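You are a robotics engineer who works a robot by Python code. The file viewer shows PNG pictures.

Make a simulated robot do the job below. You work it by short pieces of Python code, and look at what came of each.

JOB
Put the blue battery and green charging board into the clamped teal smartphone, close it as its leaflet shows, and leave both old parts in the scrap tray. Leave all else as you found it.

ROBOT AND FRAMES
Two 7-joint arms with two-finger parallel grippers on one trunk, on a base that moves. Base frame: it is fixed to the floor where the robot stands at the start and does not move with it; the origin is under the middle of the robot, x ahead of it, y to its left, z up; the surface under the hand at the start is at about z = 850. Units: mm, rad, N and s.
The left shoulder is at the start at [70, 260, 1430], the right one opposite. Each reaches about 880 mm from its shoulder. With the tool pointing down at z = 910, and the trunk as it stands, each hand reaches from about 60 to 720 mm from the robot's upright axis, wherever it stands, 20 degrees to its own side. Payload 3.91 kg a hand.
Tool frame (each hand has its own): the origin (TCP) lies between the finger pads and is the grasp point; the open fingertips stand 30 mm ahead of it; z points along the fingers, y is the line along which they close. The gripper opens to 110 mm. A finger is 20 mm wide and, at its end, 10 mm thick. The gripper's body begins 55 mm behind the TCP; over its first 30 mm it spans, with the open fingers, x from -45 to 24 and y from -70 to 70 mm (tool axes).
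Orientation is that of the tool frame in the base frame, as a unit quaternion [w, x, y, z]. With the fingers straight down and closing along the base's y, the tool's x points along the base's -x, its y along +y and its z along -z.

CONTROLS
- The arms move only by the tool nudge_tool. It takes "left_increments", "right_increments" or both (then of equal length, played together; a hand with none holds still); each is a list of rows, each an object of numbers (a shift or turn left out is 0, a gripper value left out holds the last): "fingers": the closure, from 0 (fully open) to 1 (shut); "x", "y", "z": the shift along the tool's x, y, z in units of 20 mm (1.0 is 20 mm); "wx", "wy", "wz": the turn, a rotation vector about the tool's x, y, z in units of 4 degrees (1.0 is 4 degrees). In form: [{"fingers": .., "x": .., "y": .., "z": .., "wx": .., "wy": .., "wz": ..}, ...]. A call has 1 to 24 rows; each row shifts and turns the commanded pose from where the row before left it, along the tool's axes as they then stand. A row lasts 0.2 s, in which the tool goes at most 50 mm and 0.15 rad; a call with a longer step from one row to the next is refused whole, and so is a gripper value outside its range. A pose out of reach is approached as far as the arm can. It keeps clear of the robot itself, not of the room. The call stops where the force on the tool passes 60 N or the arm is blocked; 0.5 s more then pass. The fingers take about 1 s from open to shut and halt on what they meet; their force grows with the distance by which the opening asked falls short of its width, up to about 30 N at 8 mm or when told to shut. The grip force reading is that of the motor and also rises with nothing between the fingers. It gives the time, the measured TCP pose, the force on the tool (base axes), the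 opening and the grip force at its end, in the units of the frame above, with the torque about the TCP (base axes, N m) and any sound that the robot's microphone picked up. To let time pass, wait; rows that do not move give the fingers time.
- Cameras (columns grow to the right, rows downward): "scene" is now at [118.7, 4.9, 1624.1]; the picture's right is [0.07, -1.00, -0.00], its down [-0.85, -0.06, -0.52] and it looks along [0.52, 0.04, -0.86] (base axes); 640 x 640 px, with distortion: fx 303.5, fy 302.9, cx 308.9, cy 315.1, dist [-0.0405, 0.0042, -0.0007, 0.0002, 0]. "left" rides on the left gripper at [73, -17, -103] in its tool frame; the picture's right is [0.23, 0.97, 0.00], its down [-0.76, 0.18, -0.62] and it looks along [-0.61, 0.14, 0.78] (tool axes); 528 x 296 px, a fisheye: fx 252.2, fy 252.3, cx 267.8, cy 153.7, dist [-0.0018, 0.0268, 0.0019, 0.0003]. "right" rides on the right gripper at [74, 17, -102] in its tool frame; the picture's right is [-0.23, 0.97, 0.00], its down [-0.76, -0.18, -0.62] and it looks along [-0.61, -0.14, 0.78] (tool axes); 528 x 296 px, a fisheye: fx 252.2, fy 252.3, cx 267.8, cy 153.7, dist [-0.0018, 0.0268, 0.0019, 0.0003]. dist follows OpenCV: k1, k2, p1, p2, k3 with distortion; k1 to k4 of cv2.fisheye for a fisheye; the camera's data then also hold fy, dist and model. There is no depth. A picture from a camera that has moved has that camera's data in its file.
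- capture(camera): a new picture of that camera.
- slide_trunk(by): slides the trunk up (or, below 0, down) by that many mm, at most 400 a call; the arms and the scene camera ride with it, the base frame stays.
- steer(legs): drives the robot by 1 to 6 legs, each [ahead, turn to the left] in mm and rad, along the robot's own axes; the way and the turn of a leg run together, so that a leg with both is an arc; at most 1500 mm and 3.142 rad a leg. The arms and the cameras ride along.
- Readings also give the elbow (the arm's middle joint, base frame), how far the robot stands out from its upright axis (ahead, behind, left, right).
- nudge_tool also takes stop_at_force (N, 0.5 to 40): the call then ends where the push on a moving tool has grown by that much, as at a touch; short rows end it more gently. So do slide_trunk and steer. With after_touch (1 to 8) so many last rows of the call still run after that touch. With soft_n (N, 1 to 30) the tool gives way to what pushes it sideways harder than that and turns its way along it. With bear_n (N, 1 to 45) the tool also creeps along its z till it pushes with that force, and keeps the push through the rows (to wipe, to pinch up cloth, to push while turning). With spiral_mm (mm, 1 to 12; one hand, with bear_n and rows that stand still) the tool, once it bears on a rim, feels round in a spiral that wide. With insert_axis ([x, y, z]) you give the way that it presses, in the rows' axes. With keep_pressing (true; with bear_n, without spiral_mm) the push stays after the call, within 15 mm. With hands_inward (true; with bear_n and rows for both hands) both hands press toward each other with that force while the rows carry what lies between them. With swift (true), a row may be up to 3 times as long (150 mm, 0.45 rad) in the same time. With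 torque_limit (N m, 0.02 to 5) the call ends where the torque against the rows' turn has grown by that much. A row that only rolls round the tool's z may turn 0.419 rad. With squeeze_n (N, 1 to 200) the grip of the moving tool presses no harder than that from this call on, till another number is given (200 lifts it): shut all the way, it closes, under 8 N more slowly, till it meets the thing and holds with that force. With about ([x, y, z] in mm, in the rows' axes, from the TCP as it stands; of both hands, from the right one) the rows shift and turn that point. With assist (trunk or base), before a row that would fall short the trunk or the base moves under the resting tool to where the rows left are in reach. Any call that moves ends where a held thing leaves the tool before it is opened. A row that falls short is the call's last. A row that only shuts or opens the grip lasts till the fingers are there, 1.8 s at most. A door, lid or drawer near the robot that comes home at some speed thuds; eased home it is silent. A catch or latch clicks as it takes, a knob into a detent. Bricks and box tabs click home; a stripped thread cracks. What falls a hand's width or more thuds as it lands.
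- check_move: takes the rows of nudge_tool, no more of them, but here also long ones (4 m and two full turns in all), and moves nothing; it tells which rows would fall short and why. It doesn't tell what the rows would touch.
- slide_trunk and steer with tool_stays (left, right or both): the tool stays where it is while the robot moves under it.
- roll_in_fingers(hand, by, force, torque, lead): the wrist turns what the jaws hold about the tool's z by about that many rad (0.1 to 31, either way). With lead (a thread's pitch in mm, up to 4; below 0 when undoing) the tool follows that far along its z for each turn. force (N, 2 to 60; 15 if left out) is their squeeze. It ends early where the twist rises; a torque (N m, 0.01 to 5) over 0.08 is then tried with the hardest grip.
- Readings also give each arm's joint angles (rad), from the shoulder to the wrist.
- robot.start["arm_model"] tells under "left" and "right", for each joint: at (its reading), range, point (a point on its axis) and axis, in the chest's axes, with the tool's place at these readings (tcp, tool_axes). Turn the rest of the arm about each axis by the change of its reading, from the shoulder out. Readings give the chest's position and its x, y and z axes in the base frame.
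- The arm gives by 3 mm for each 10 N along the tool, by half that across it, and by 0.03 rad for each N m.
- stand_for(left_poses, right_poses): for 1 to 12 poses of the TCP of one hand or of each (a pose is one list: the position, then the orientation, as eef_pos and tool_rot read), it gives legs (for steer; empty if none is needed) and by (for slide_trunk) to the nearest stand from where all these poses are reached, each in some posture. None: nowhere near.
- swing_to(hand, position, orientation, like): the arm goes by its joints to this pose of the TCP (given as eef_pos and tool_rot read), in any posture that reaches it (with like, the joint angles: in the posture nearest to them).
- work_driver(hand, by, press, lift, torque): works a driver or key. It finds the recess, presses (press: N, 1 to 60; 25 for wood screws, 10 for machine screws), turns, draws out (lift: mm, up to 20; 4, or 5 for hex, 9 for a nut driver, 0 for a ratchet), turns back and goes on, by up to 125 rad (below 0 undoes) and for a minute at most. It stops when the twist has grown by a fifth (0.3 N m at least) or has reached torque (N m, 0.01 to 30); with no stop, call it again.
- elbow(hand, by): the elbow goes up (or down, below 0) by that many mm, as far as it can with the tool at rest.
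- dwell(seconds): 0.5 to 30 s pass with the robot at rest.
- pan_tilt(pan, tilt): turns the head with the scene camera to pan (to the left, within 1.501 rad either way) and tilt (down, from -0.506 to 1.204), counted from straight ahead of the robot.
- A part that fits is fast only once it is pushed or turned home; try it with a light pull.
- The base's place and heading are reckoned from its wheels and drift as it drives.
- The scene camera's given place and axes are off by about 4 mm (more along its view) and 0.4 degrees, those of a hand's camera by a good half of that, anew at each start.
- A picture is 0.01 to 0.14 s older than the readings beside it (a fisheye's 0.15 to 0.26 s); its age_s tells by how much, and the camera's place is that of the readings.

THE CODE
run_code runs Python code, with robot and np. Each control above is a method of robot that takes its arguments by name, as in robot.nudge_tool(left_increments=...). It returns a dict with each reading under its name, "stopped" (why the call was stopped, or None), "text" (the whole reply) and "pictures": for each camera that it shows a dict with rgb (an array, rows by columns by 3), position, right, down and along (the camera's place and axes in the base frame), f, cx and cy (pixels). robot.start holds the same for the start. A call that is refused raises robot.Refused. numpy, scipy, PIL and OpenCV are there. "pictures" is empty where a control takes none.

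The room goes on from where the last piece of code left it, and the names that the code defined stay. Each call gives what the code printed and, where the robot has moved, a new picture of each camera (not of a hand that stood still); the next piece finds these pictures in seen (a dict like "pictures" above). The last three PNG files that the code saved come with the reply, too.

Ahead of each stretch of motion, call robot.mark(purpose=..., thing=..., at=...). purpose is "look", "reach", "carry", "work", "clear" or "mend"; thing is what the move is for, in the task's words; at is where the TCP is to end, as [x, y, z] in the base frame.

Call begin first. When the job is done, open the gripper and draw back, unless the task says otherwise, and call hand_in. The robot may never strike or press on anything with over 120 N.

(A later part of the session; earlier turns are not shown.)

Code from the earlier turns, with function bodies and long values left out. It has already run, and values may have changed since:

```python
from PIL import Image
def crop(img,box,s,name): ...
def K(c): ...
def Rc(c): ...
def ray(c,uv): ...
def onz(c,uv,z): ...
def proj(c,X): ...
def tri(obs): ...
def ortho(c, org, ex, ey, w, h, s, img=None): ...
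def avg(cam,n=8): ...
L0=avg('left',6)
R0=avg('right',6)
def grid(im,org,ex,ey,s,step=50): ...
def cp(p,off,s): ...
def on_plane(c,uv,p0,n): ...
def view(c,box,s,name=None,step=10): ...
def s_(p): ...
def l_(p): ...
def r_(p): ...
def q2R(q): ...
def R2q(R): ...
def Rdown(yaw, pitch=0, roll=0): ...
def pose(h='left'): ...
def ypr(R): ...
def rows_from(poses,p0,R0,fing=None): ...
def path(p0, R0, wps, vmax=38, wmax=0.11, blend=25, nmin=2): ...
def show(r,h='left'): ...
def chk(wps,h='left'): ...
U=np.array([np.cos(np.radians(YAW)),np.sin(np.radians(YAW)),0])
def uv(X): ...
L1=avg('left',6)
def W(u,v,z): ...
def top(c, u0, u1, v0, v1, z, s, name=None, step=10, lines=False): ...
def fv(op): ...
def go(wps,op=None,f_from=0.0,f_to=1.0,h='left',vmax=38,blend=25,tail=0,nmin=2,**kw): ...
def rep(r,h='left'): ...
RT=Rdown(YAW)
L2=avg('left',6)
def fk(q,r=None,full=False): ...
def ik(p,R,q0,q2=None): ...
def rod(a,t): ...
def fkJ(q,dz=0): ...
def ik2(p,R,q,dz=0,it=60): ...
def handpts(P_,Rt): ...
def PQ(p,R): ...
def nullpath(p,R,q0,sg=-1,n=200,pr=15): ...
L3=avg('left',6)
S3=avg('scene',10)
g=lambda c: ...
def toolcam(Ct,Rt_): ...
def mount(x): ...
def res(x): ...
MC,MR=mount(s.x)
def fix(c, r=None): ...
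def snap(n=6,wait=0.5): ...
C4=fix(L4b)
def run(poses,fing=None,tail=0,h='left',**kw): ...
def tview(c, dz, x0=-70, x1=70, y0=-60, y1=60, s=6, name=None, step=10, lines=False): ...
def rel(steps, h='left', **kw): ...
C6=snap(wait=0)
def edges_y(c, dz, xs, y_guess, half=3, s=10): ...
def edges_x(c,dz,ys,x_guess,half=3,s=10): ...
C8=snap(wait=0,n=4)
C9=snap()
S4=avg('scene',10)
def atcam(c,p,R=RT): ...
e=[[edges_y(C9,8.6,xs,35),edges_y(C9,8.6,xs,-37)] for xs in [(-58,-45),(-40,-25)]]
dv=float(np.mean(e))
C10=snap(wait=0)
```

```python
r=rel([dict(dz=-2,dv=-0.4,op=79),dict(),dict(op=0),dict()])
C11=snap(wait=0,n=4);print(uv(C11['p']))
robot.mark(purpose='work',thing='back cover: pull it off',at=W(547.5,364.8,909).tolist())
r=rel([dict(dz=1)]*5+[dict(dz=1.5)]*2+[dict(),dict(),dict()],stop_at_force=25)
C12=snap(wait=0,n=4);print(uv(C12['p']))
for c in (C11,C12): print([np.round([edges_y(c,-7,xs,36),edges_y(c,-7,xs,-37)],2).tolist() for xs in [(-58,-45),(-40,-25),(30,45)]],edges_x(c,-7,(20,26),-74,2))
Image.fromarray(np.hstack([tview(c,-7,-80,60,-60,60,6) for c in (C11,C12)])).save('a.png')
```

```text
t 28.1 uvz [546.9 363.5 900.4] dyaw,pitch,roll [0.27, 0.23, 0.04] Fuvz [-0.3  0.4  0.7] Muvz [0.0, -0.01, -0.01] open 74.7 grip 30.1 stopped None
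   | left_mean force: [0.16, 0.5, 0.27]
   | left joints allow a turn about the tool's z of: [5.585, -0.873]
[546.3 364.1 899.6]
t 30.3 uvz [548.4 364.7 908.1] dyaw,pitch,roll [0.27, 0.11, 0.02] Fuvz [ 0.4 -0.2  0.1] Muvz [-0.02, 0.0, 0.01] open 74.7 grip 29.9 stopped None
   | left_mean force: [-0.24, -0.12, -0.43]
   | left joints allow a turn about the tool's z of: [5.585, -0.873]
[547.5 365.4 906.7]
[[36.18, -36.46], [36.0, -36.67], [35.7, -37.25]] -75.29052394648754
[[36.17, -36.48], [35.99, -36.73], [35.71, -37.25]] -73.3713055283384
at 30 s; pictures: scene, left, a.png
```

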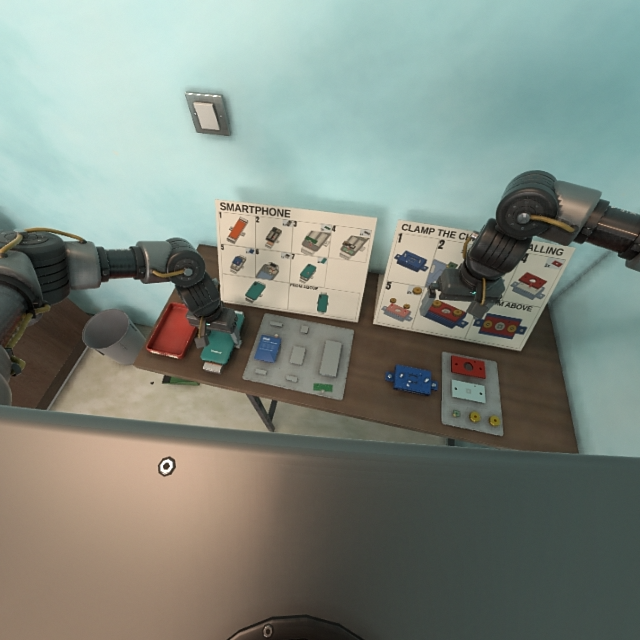

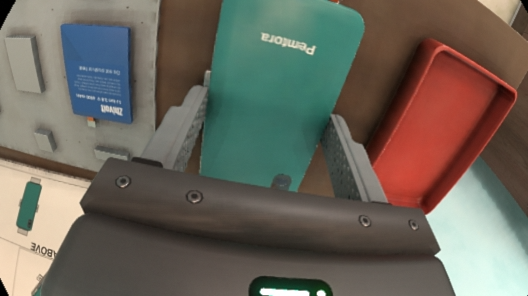

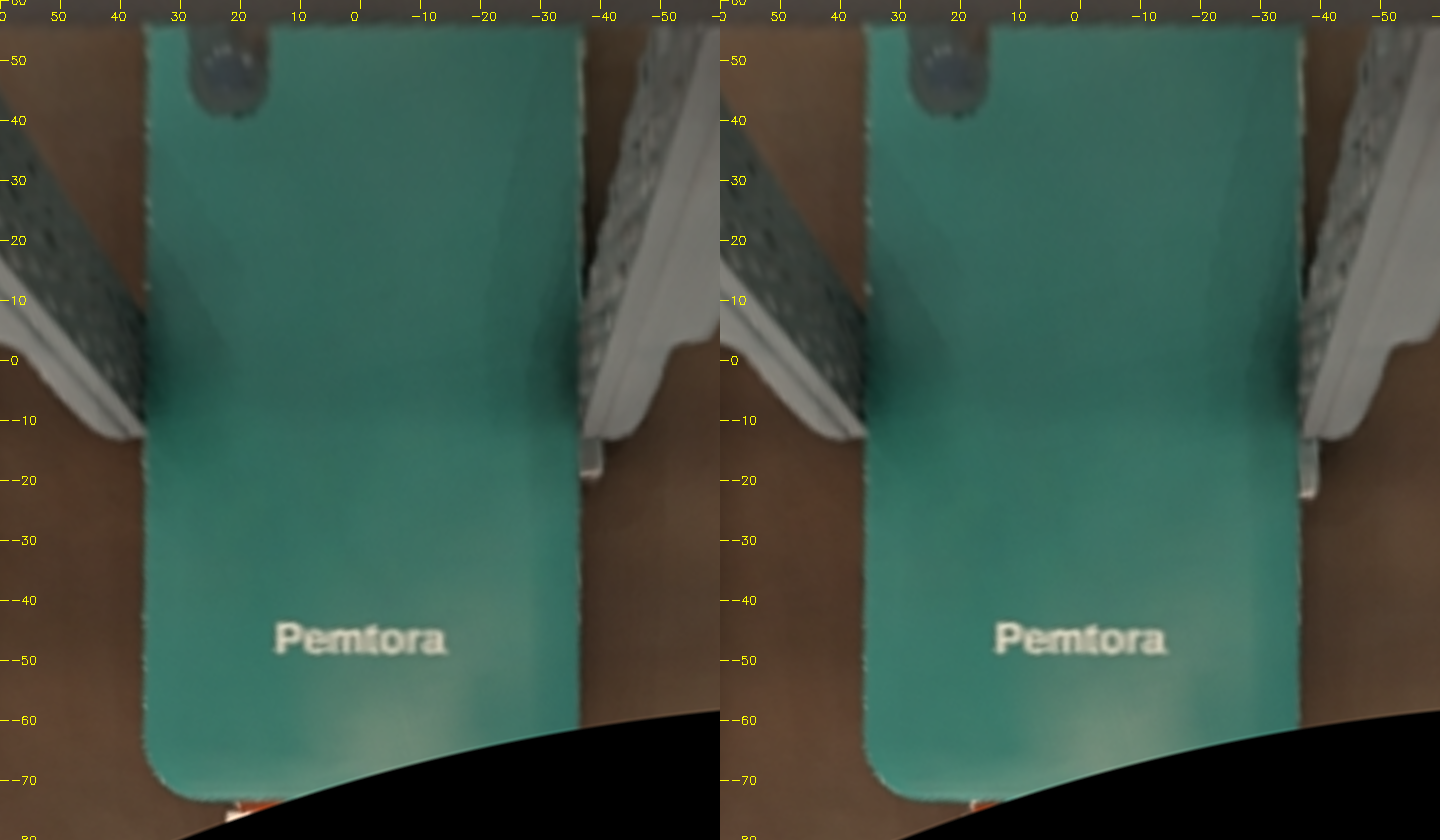

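```python
COVER_HOME=(C11,np.array([546.8,364.3,900.0]))
Image.fromarray(np.hstack([top(c,450,680,20,300,860,2.9) for c in (S3,C4)])).save('a.png')
Image.fromarray(np.hstack([top(c,450,680,20,300,860,2.9) for c in (fix(L0),C11)])).save('b.png')
```

```text
at 30 s; pictures: a.png, b.png
```

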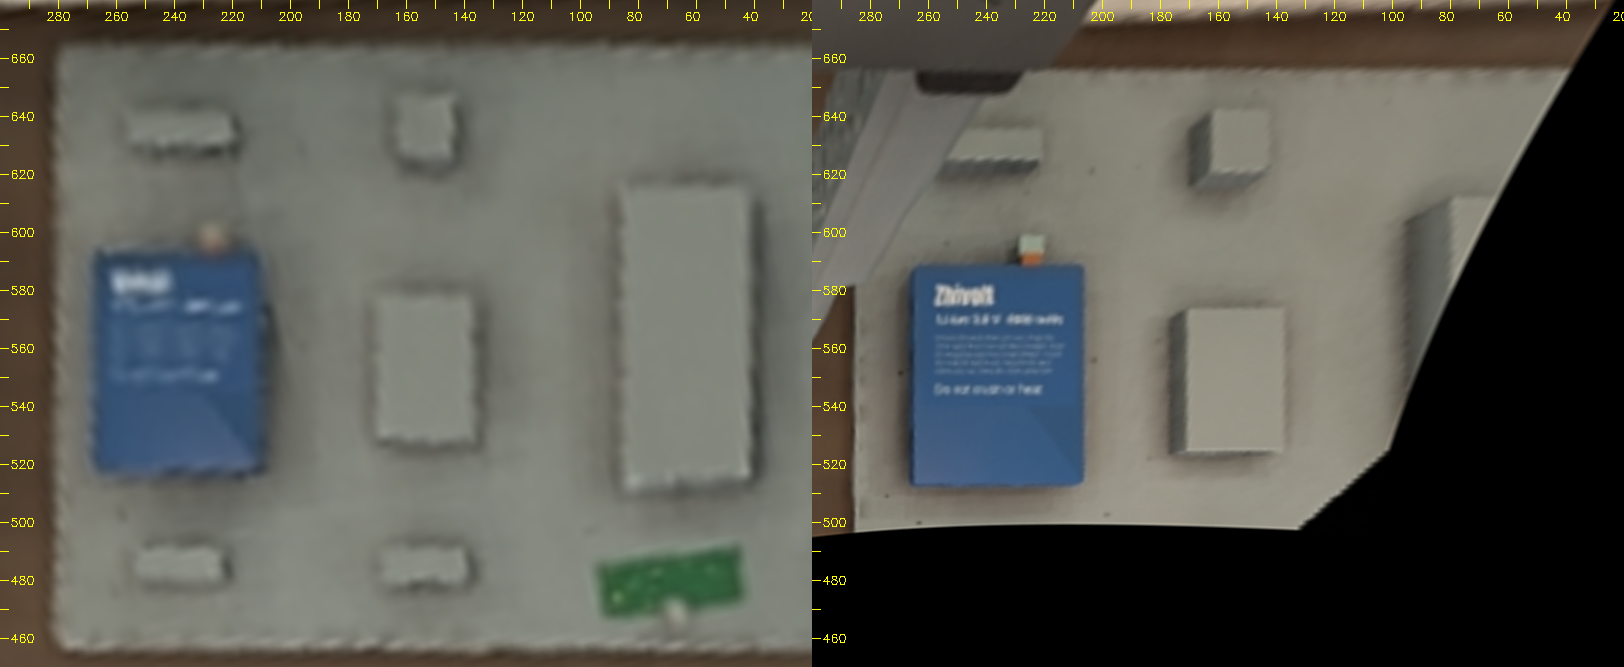

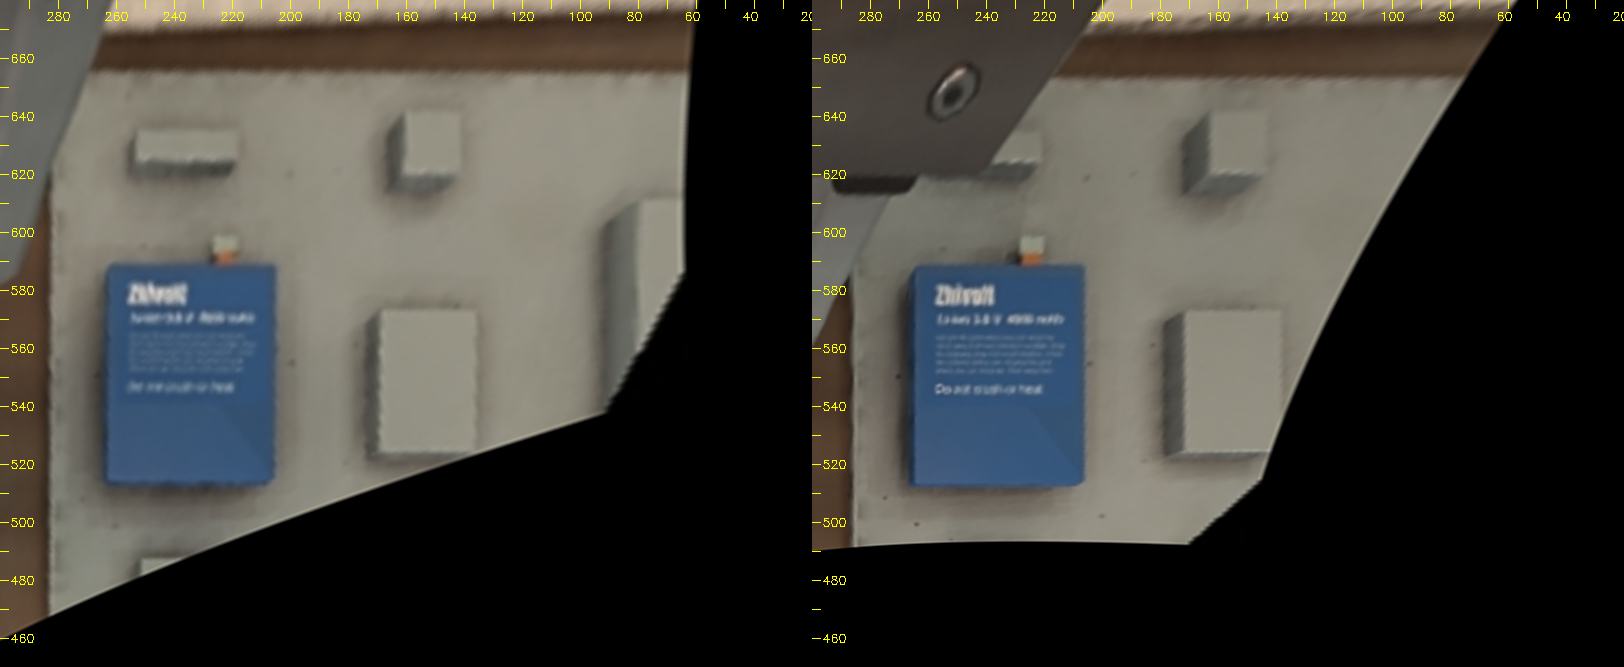

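```python
wp=[(W(547.5,364.8,935),RT),(W(569,90,935),RT),(W(571,64,901),RT)]
chk(wp)
robot.mark(purpose='carry',thing='back cover to its rest on the mat',at=W(571,64,889).tolist())
r=go(wp,tail=2,blend=20)
print(r['left_joint angles'])
C13=snap(wait=0,n=4);print(uv(C13['p']))
S5=avg('scene',10)
Image.fromarray(np.hstack([top(C13,450,680,0,200,860,4),top(S5,450,680,0,200,870,4)])).save('a.png')
top(S5,440,660,300,430,874,5,'b.png')
```

```text
every row is in reach
t 33.2 uvz [567.8  61.5 903.5] dyaw,pitch,roll [-0.42, 0.09, 0.13] Fuvz [ 0.8 -0.1  0.5] Muvz [0.01, -0.03, 0.01] open 74.7 grip 29.9 stopped None
   | left_mean force: [0.83, 0.03, -0.21]
   | left joints allow a turn about the tool's z of: [6.109, -0.698]
[1.098, -0.133, -1.803, 1.082, -1.199, -0.337, 2.63]
[566.6  62.5 901.4]
at 33 s; pictures: scene, left, a.png, b.png
```

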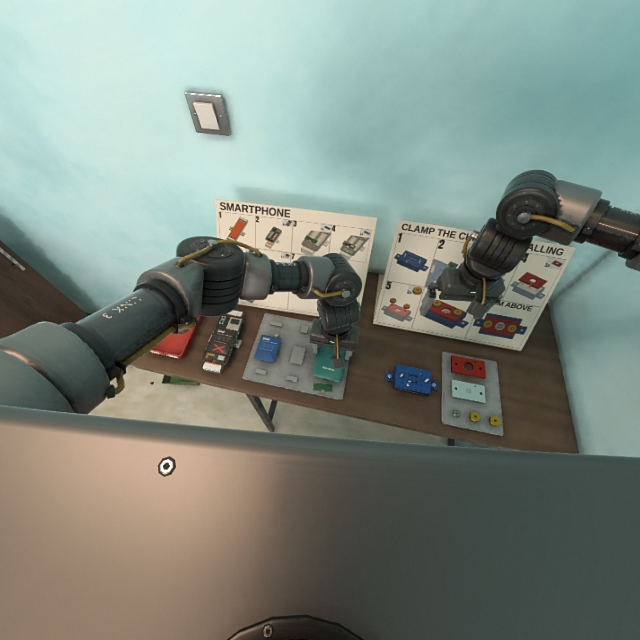

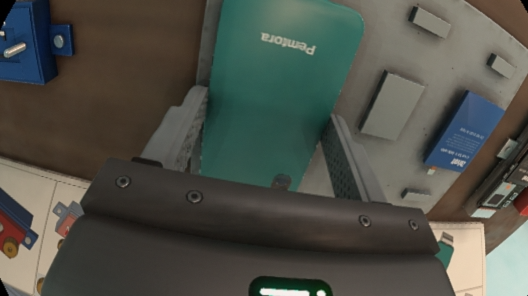

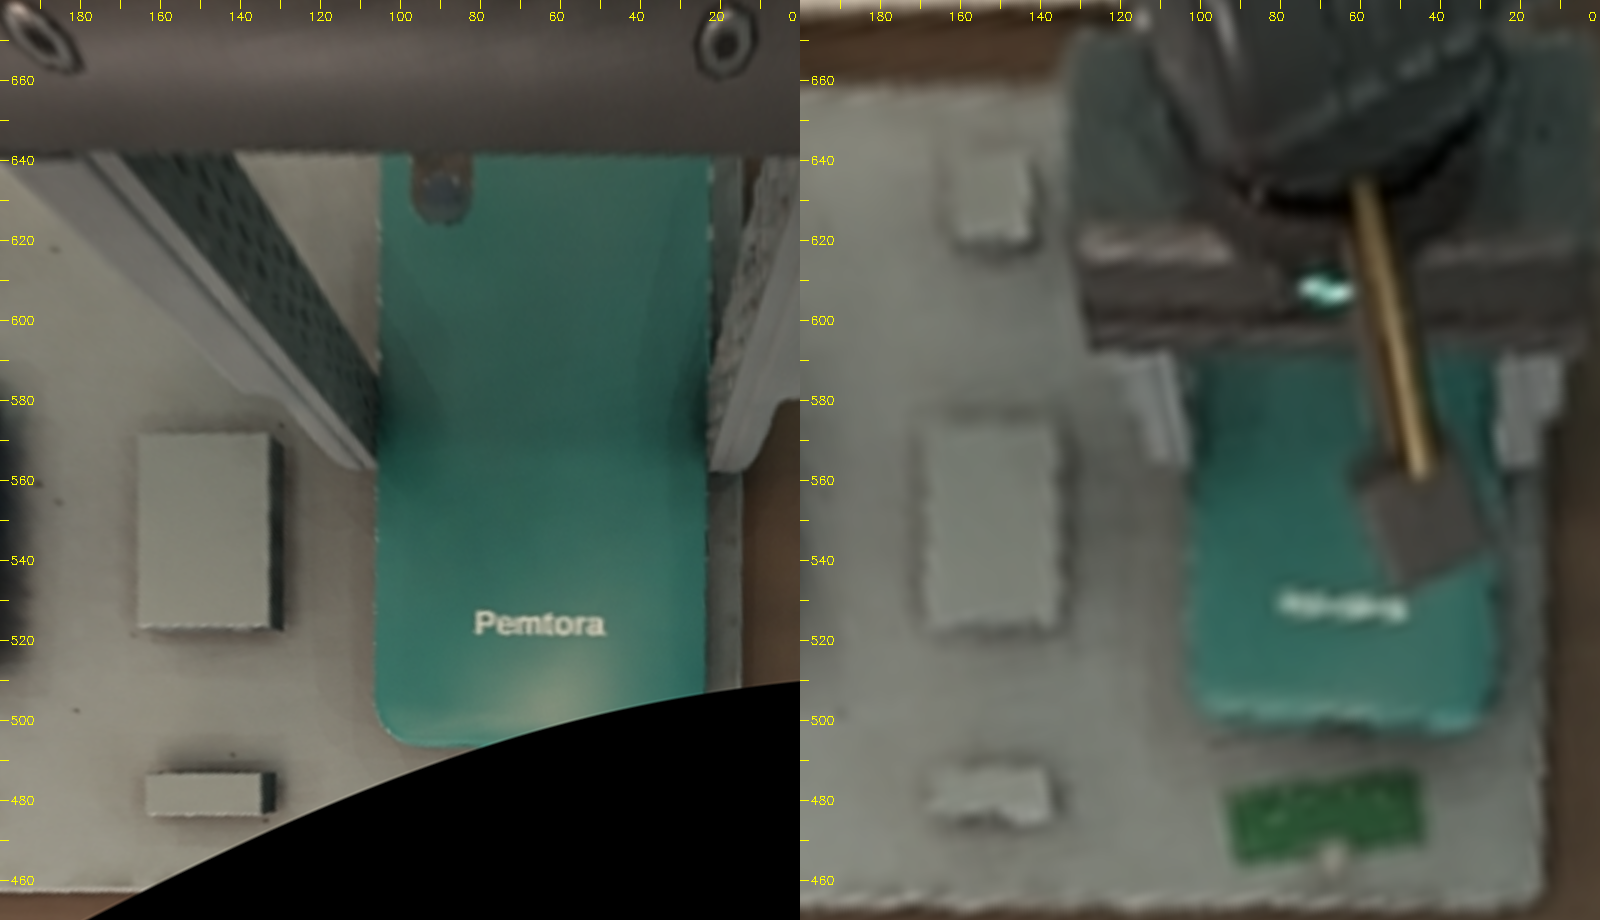

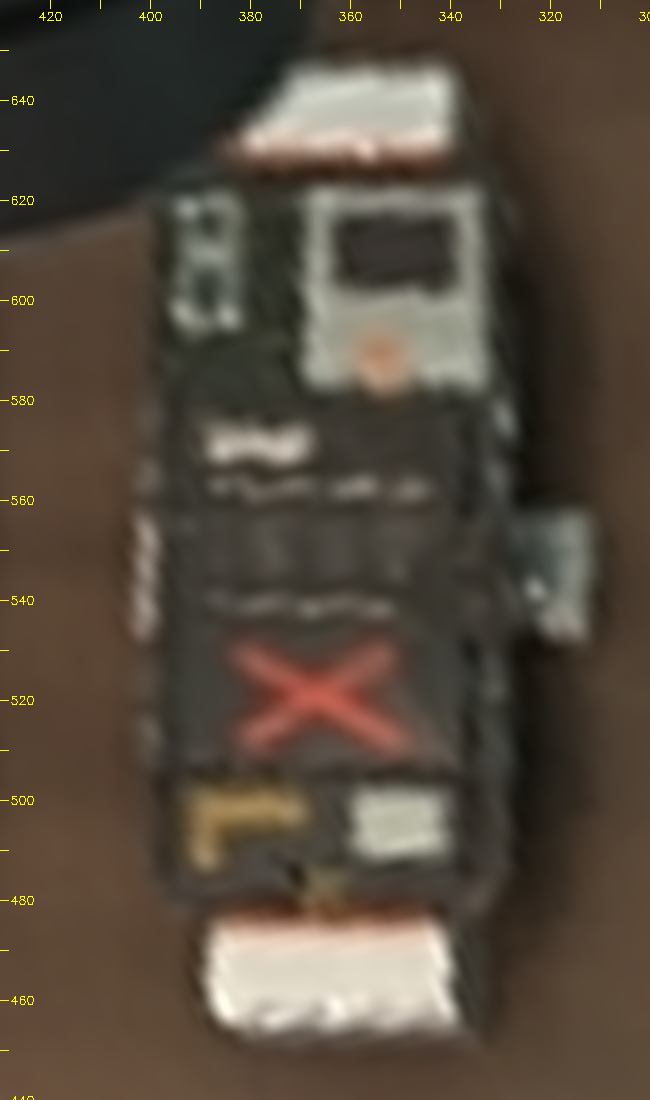

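```python
r=rel([dict(dz=-3,du=1.5,dv=0.5),dict(dz=-3,du=1.5,dv=0.5),dict(dz=-2)]+[dict(dz=-1)]*14,stop_at_force=2.5)
C14=snap(n=4);print(uv(C14['p']))
c=C14;print([np.round([edges_y(c,-7,xs,36),edges_y(c,-7,xs,-37)],2).tolist() for xs in [(-58,-45),(-40,-25),(30,45)]],edges_x(c,-7,(20,26),-74,2))
```

```text
t 35.4 uvz [573.9  63.2 891.3] dyaw,pitch,roll [-0.31, 0.09, 0.13] Fuvz [ 0.8 -0.   0. ] Muvz [0.03, 0.0, 0.03] open 74.7 grip 29.7 stopped stopped in row 8 (left hand): the force on the tool changed by as much as was asked; the commanded pose now lies on the row's line, as far along as the tool got
   | left joints allow a turn about the tool's z of: [6.109, -1.222]
   | stopped in row 8 (left hand): the force on the tool changed by as much as was asked; the commanded pose now lies on the row's line, as far along as the tool got
t 35.9 uvz [574.   63.2 891.4] dyaw,pitch,roll [-0.31, 0.09, 0.13] Fuvz [-0.9  0.1 -1.8] Muvz [0.0, 0.0, -0.02] open 74.7 grip 29.7 stopped None
   | left_mean force: [0.37, 0.08, -0.35]
[572.7  63.8 890.7]
[[36.1, -36.22], [36.03, -36.18], [35.31, -37.01]] -73.374271447704
at 36 s; pictures: scene, left
```

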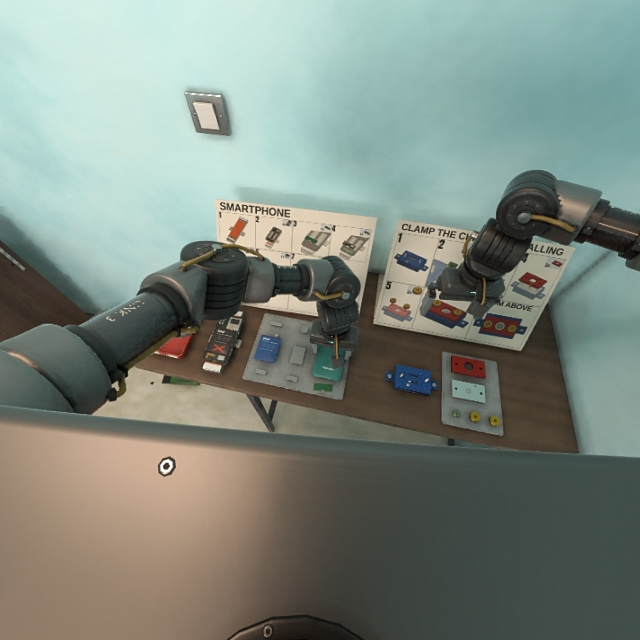

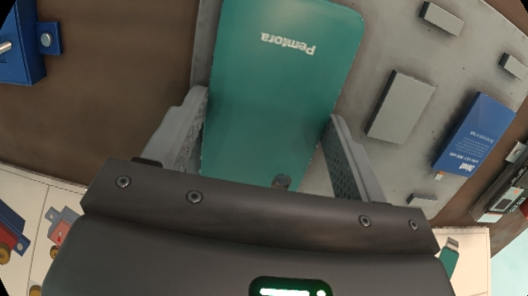

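```python
r=rel([dict(dz=-0.6),dict(dz=-0.5),dict(),dict(),dict()])
```

```text
t 36.9 uvz [572.6  63.9 892.2] dyaw,pitch,roll [-0.31, 0.09, 0.13] Fuvz [ 0.5 -0.5 -0.1] Muvz [0.0, -0.01, -0.02] open 74.7 grip 29.8 stopped None
   | left_mean force: [-0.16, -0.25, -0.03]
   | left joints allow a turn about the tool's z of: [6.109, -1.222]
at 37 s; pictures: scene
```

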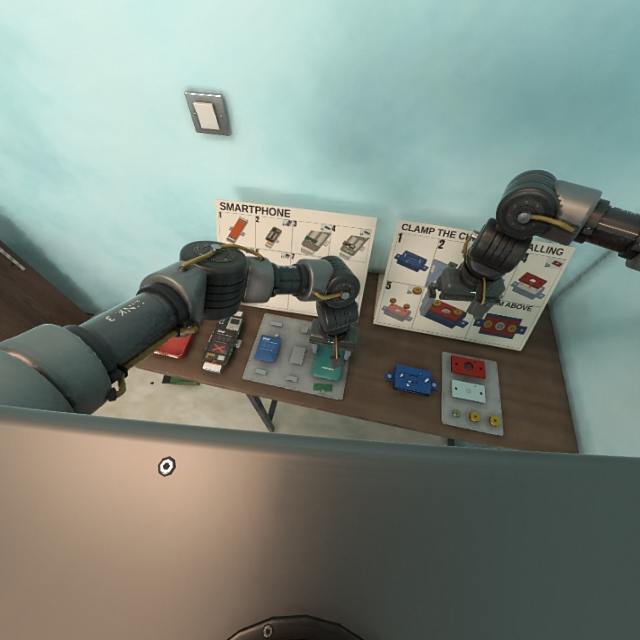

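```python
r=rel([dict(dz=-0.7)]*12,stop_at_force=4)
C15=snap(n=4);print(uv(C15['p']))
Image.fromarray(np.hstack([tview(c,4,-100,60,30,190,4) for c in (C14,C15)])).save('a.png')
```

```text
t 38.1 uvz [573.7  63.  891.9] dyaw,pitch,roll [-0.31, 0.09, 0.13] Fuvz [0.4 0.  0. ] Muvz [0.03, -0.05, -0.04] open 74.7 grip 30.1 stopped stopped in row 3 (left hand): the force on the tool changed by as much as was asked; the commanded pose now lies on the row's line, as far along as the tool got
   | left joints allow a turn about the tool's z of: [6.109, -1.222]
   | stopped in row 3 (left hand): the force on the tool changed by as much as was asked; the commanded pose now lies on the row's line, as far along as the tool got
t 38.6 uvz [573.7  62.9 891.9] dyaw,pitch,roll [-0.31, 0.09, 0.13] Fuvz [ 0.7  0.  -0.4] Muvz [0.03, -0.01, 0.01] open 74.7 grip 30.3 stopped None
   | left_mean force: [-0.42, 0.13, 0.09]
[572.5  64.5 890.6]
at 39 s; pictures: scene, a.png
```

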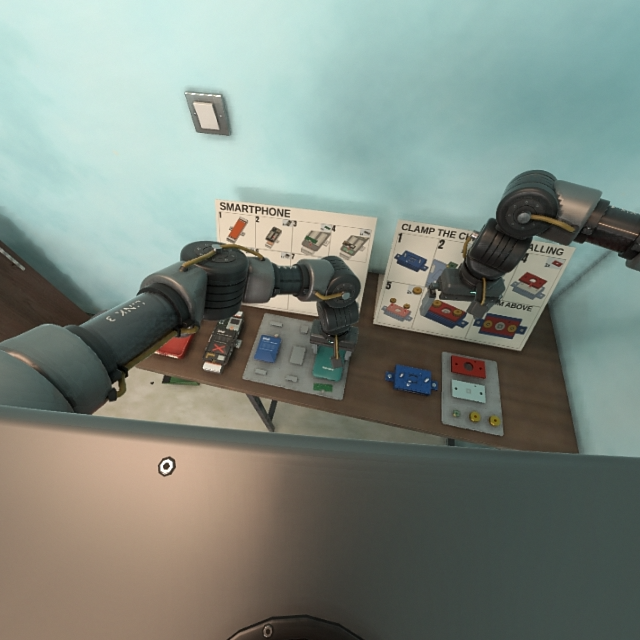

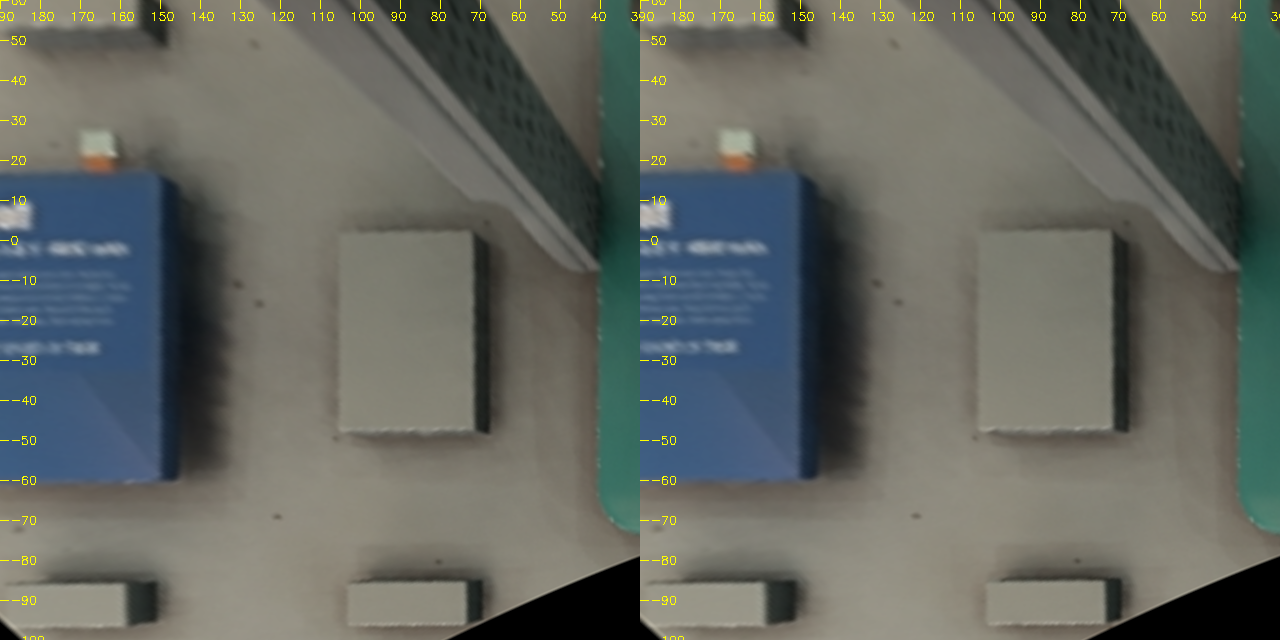

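```python
COVER_REST=(C15,np.array([573.1,63.6,891.0]))
robot.mark(purpose='clear',thing='back cover on its rest',at=W(573,63.6,915).tolist())
r=rel([dict(op=86,dz=-0.5),dict(),dict()])
C16=snap(wait=0,n=4)
c=C16;print([np.round([edges_y(c,-7,xs,36),edges_y(c,-7,xs,-37)],2).tolist() for xs in [(-58,-45),(-40,-25),(30,45)]],edges_x(c,-7,(20,26),-74,2))
robot.mark(purpose='reach',thing='shield plate over the battery plug',at=W(585,352,930).tolist())
r=go([(W(573,66,935),RT),(W(583,320,935),RT),(W(585,352,930),RT)],op=50,f_from=0.3,f_to=0.8,tail=3,blend=20)
C17=snap(wait=0);print(uv(C17['p']))
top(C17,500,650,305,425,872,7,'a.png')
view(C17,(190,20,370,190),7,'b.png')
```

```text
t 39.8 uvz [573.8  63.6 891.7] dyaw,pitch,roll [-0.31, 0.09, 0.13] Fuvz [ 0.1 -0.1  0.9] Muvz [-0.0, 0.01, 0.0] open 85.7 grip 0.1 stopped None
   | left_mean force: [0.05, 0.14, -0.13]
   | left joints allow a turn about the tool's z of: [6.109, -1.222]
[[35.89, -36.07], [35.8, -36.03], [35.13, -36.87]] -73.22000925171116
t 42.7 uvz [583.6 353.9 929.1] dyaw,pitch,roll [0.16, 0.15, -0.21] Fuvz [-0.2  0.5  0.3] Muvz [-0.0, 0.01, -0.03] open 49.6 grip 0.1 stopped None
   | left_mean force: [0.15, 0.19, 0.34]
   | left joints allow a turn about the tool's z of: [5.585, -0.873]
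[583.1 355.3 929. ]
at 43 s; pictures: scene, left, a.png, b.png
```

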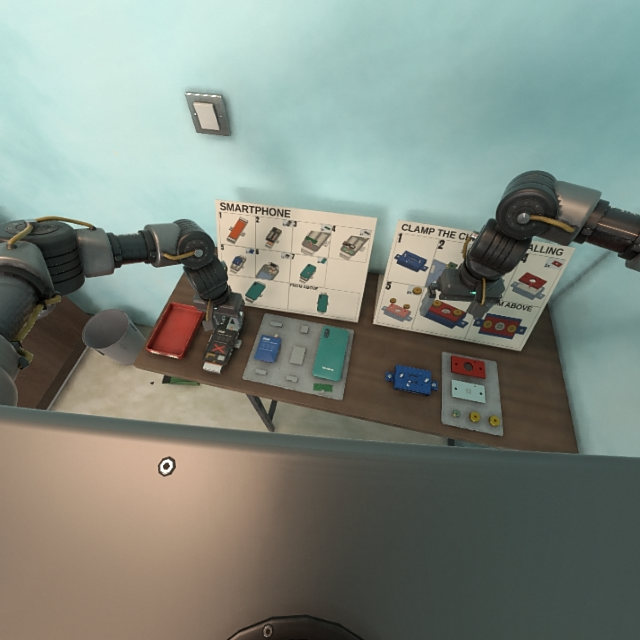

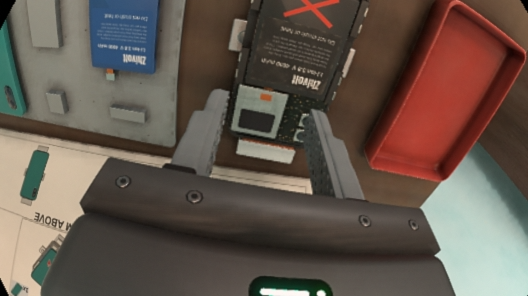

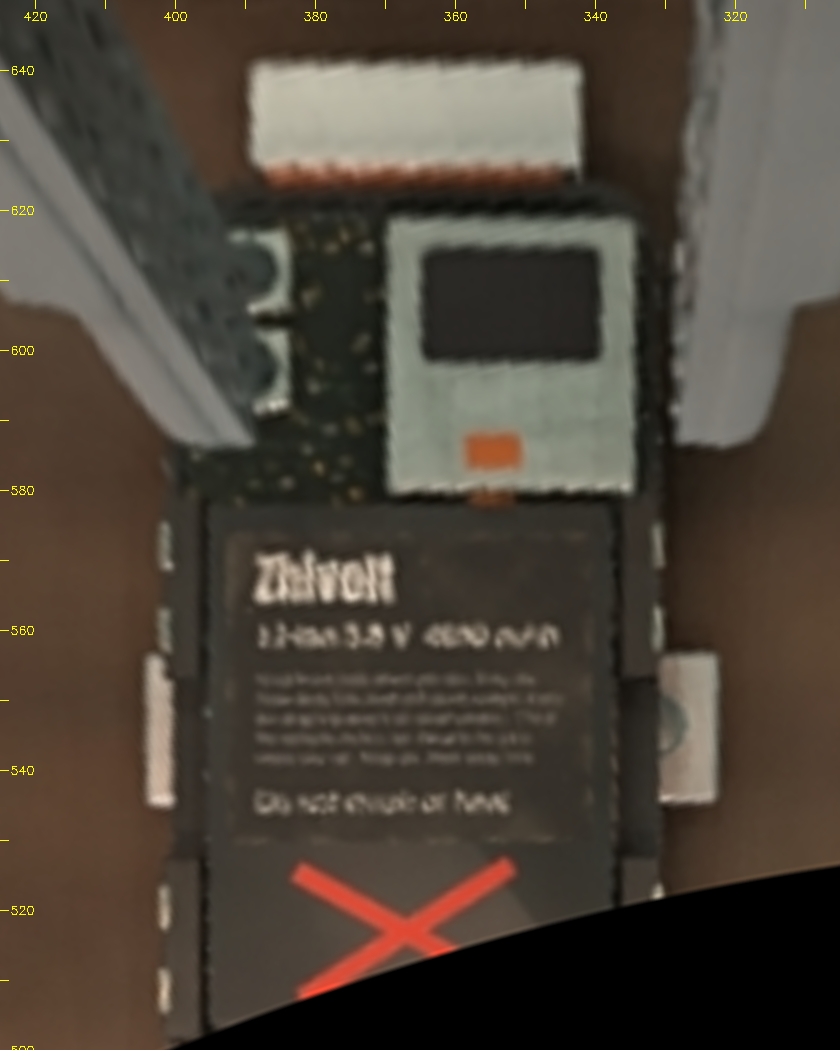

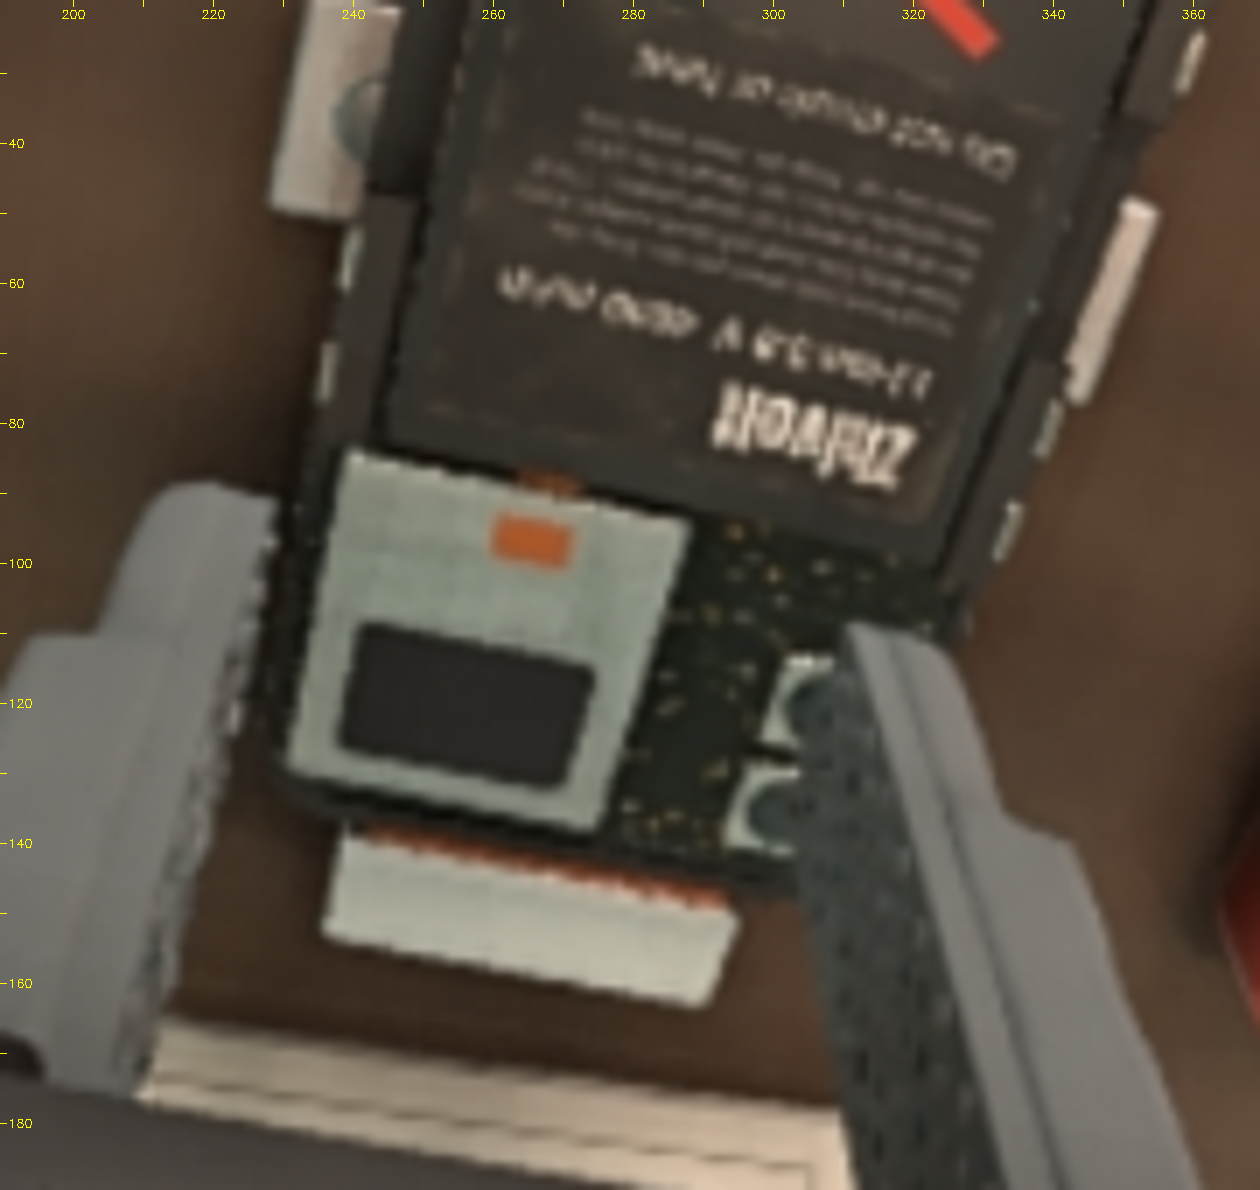

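```python
def rect(c,dz,xr,yr,m=4,half=2.5):
    # edges of a rectangle seen in tool axes; returns centre, size, turn (deg)
    x0,x1=xr;y0,y1=yr;xm=(x0+x1)/2;ym=(y0+y1)/2
    l=[edges_y(c,dz,s_,y1,half) for s_ in ((x0+m,xm),(xm,x1-m))];r_=[edges_y(c,dz,s_,y0,half) for s_ in ((x0+m,xm),(xm,x1-m))]
    f=[edges_x(c,dz,s_,x1,half) for s_ in ((y0+m,ym),(ym,y1-m))];n=[edges_x(c,dz,s_,x0,half) for s_ in ((y0+m,ym),(ym,y1-m))]
    dx=(x1-x0-2*m)/2;dy=(y1-y0-2*m)/2
    ang=np.degrees([(l[1]-l[0])/dx,(r_[1]-r_[0])/dx,-(f[1]-f[0])/dy,-(n[1]-n[0])/dy])
    out=dict(l=np.mean(l),r=np.mean(r_),f=np.mean(f),n=np.mean(n));out.update(cu=(out['f']+out['n'])/2,cv=(out['l']+out['r'])/2,L=out['f']-out['n'],Wd=out['l']-out['r'])
    print({k:round(float(v),2) for k,v in out.items()},np.round(ang,2).tolist());return out
o=rect(C17,25.5,(-3.5,35.5),(-21,14.5))
du,dv=o['cu'],o['cv']
robot.mark(purpose='reach',thing='shield plate over the battery plug',at=W(599,352,901).tolist())
w=np.array([.15,.3,.3,.18,.07])
r=rel([dict(du=du*a,dv=dv*a,dz=-22*b,op=op) for a,b,op in zip([.25,.4,.25,.1,0],w,[47,44,41,40,40])]+[dict()]*3)
C18=snap(wait=0);print(uv(C18['p']))
o=rect(C18,3.5,(-19.5,19.5),(-17.8,17.8))
tview(C18,3.5,-50,40,-45,55,11,'a.png')
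```

```text
{'l': 14.15, 'r': -20.76, 'f': 34.61, 'n': -3.88, 'cu': 15.36, 'cv': -3.3, 'L': 38.49, 'Wd': 34.91} [-0.21, -0.18, -0.73, -0.35]
t 44.4 uvz [598.7 347.8 907.9] dyaw,pitch,roll [0.05, 0.15, -0.21] Fuvz [-0.   0.3 -0.4] Muvz [-0.01, 0.02, 0.01] open 40.6 grip 0.0 stopped None
   | left_mean force: [0.01, 0.08, 0.37]
   | left joints allow a turn about the tool's z of: [5.585, -0.873]
[596.3 350.4 906.7]
{'l': 18.95, 'r': -15.95, 'f': 19.6, 'n': -18.93, 'cu': 0.34, 'cv': 1.5, 'L': 38.53, 'Wd': 34.91} [0.4, -0.11, -0.21, 0.03]
at 44 s; pictures: scene, left, a.png
```

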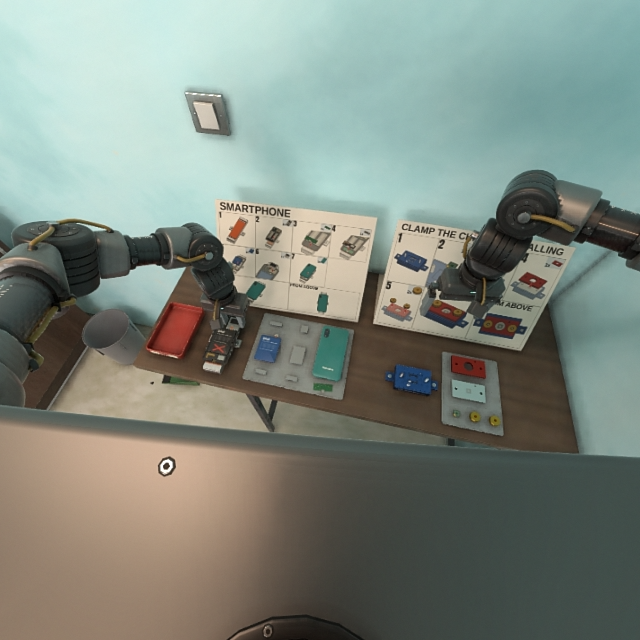

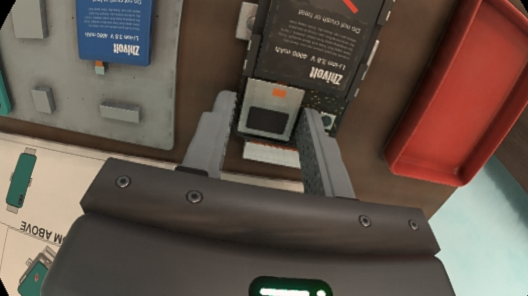

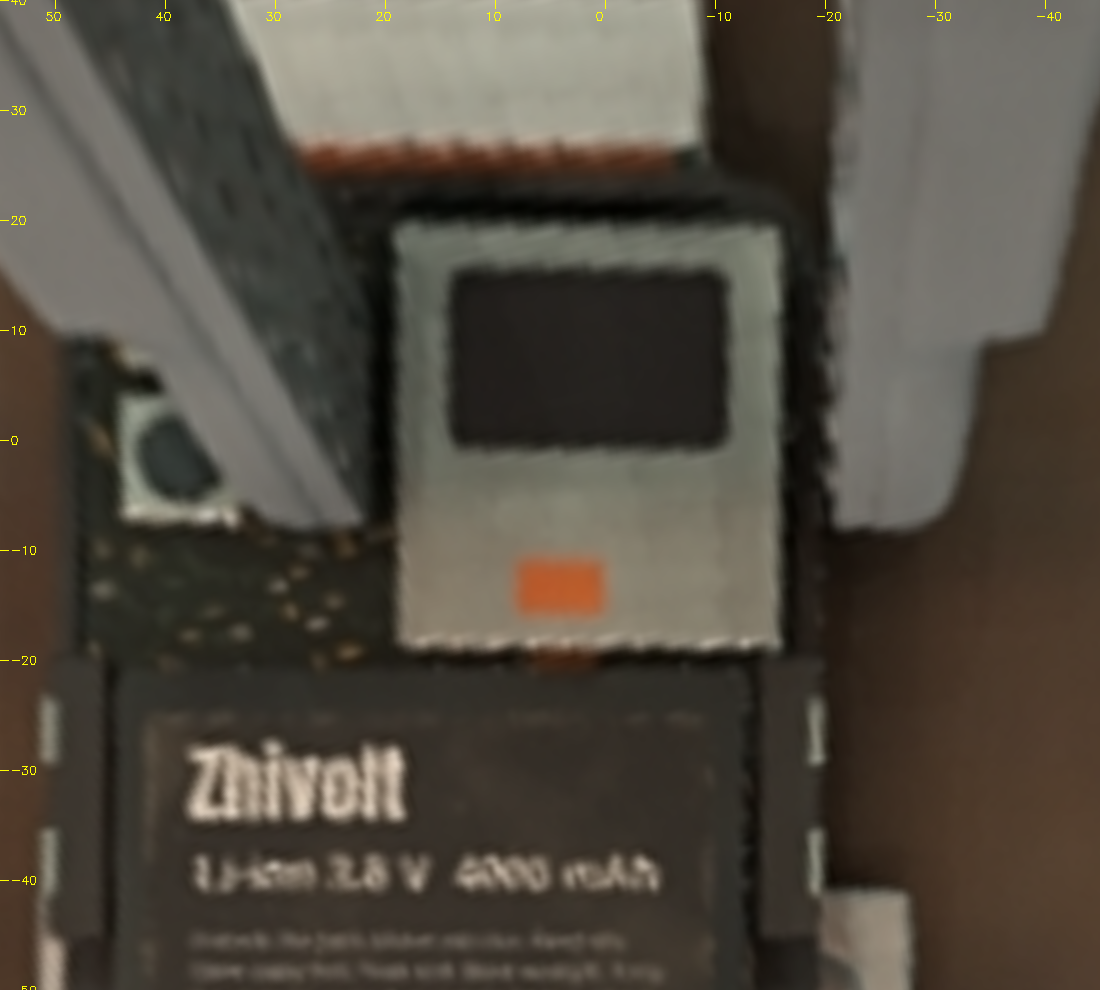

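```python
r=rel([dict(dv=1.4,du=0.3,dz=-0.8),dict(dz=-1)]+[dict(dz=-0.7)]*12,stop_at_force=3)
C19=snap();print(uv(C19['p']))
o=rect(C19,-2,(-19.3,19.3),(-17.5,17.5),half=1.8)
tview(C19,-2,-50,40,-45,55,11,'a.png')
```

```text
t 46.5 uvz [598.5 350.6 902.4] dyaw,pitch,roll [0.05, 0.15, -0.21] Fuvz [0.7 0.5 0. ] Muvz [0.03, 0.01, -0.04] open 40.6 grip 0.0 stopped stopped in row 8 (left hand): the force on the tool changed by as much as was asked; the commanded pose now lies on the row's line, as far along as the tool got
   | left joints allow a turn about the tool's z of: [5.585, -0.873]
   | stopped in row 8 (left hand): the force on the tool changed by as much as was asked; the commanded pose now lies on the row's line, as far along as the tool got
t 47.0 uvz [598.5 350.6 902.4] dyaw,pitch,roll [0.05, 0.15, -0.21] Fuvz [-0.5 -0.2  0.1] Muvz [-0.02, 0.02, 0.01] open 40.6 grip 0.1 stopped None
   | left_mean force: [0.16, 0.19, 0.03]
[597.1 350.6 903.3]
{'l': 17.32, 'r': -17.11, 'f': 18.82, 'n': -19.22, 'cu': -0.2, 'cv': 0.11, 'L': 38.04, 'Wd': 34.43} [0.07, -0.26, -0.04, -0.24]
at 47 s; pictures: scene, left, a.png
```

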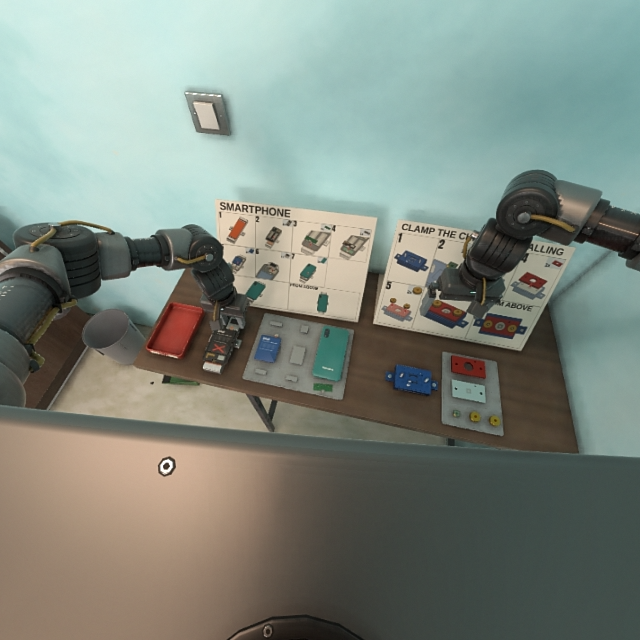

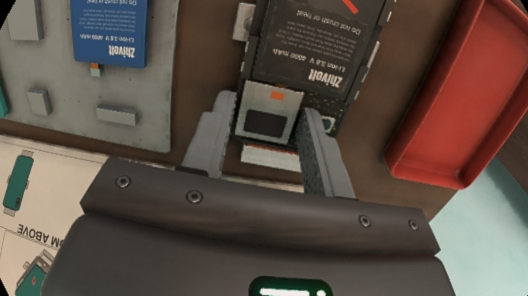

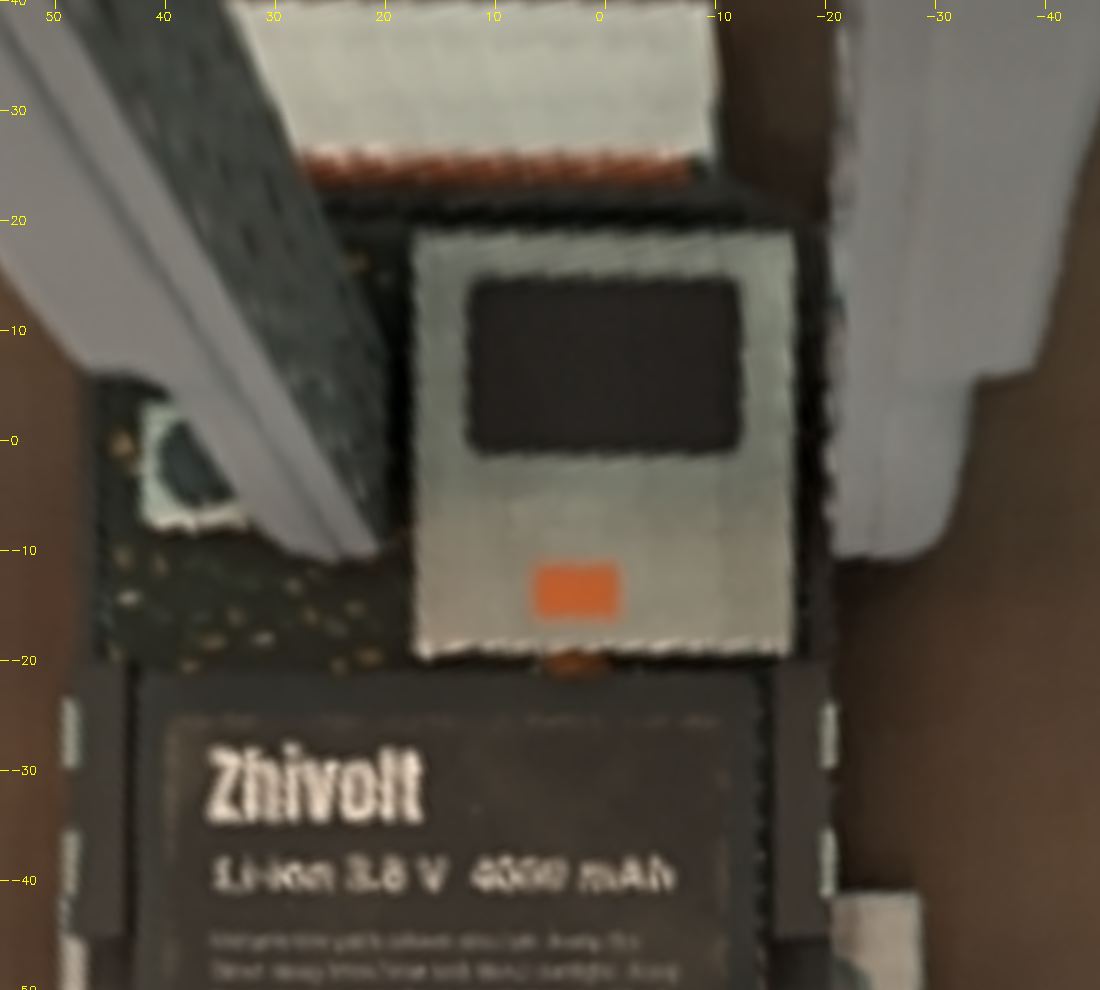

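```python
def enh(im,gam=0.6): return (255*(im/255.)**gam).astype(np.uint8)
Image.fromarray(enh(np.hstack([top(c,500,650,310,410,872,5) for c in (C13,C15,C17)]))).save('a.png')
Image.fromarray(enh(np.hstack([view(C13,(460,130,528,230),10),view(C15,(460,130,528,230),10)]))).save('b.png')
Image.fromarray(enh(view(C19,(215,55,355,175),10))).save('c.png')
```

```text
at 47 s; pictures: a.png, b.png, c.png
```

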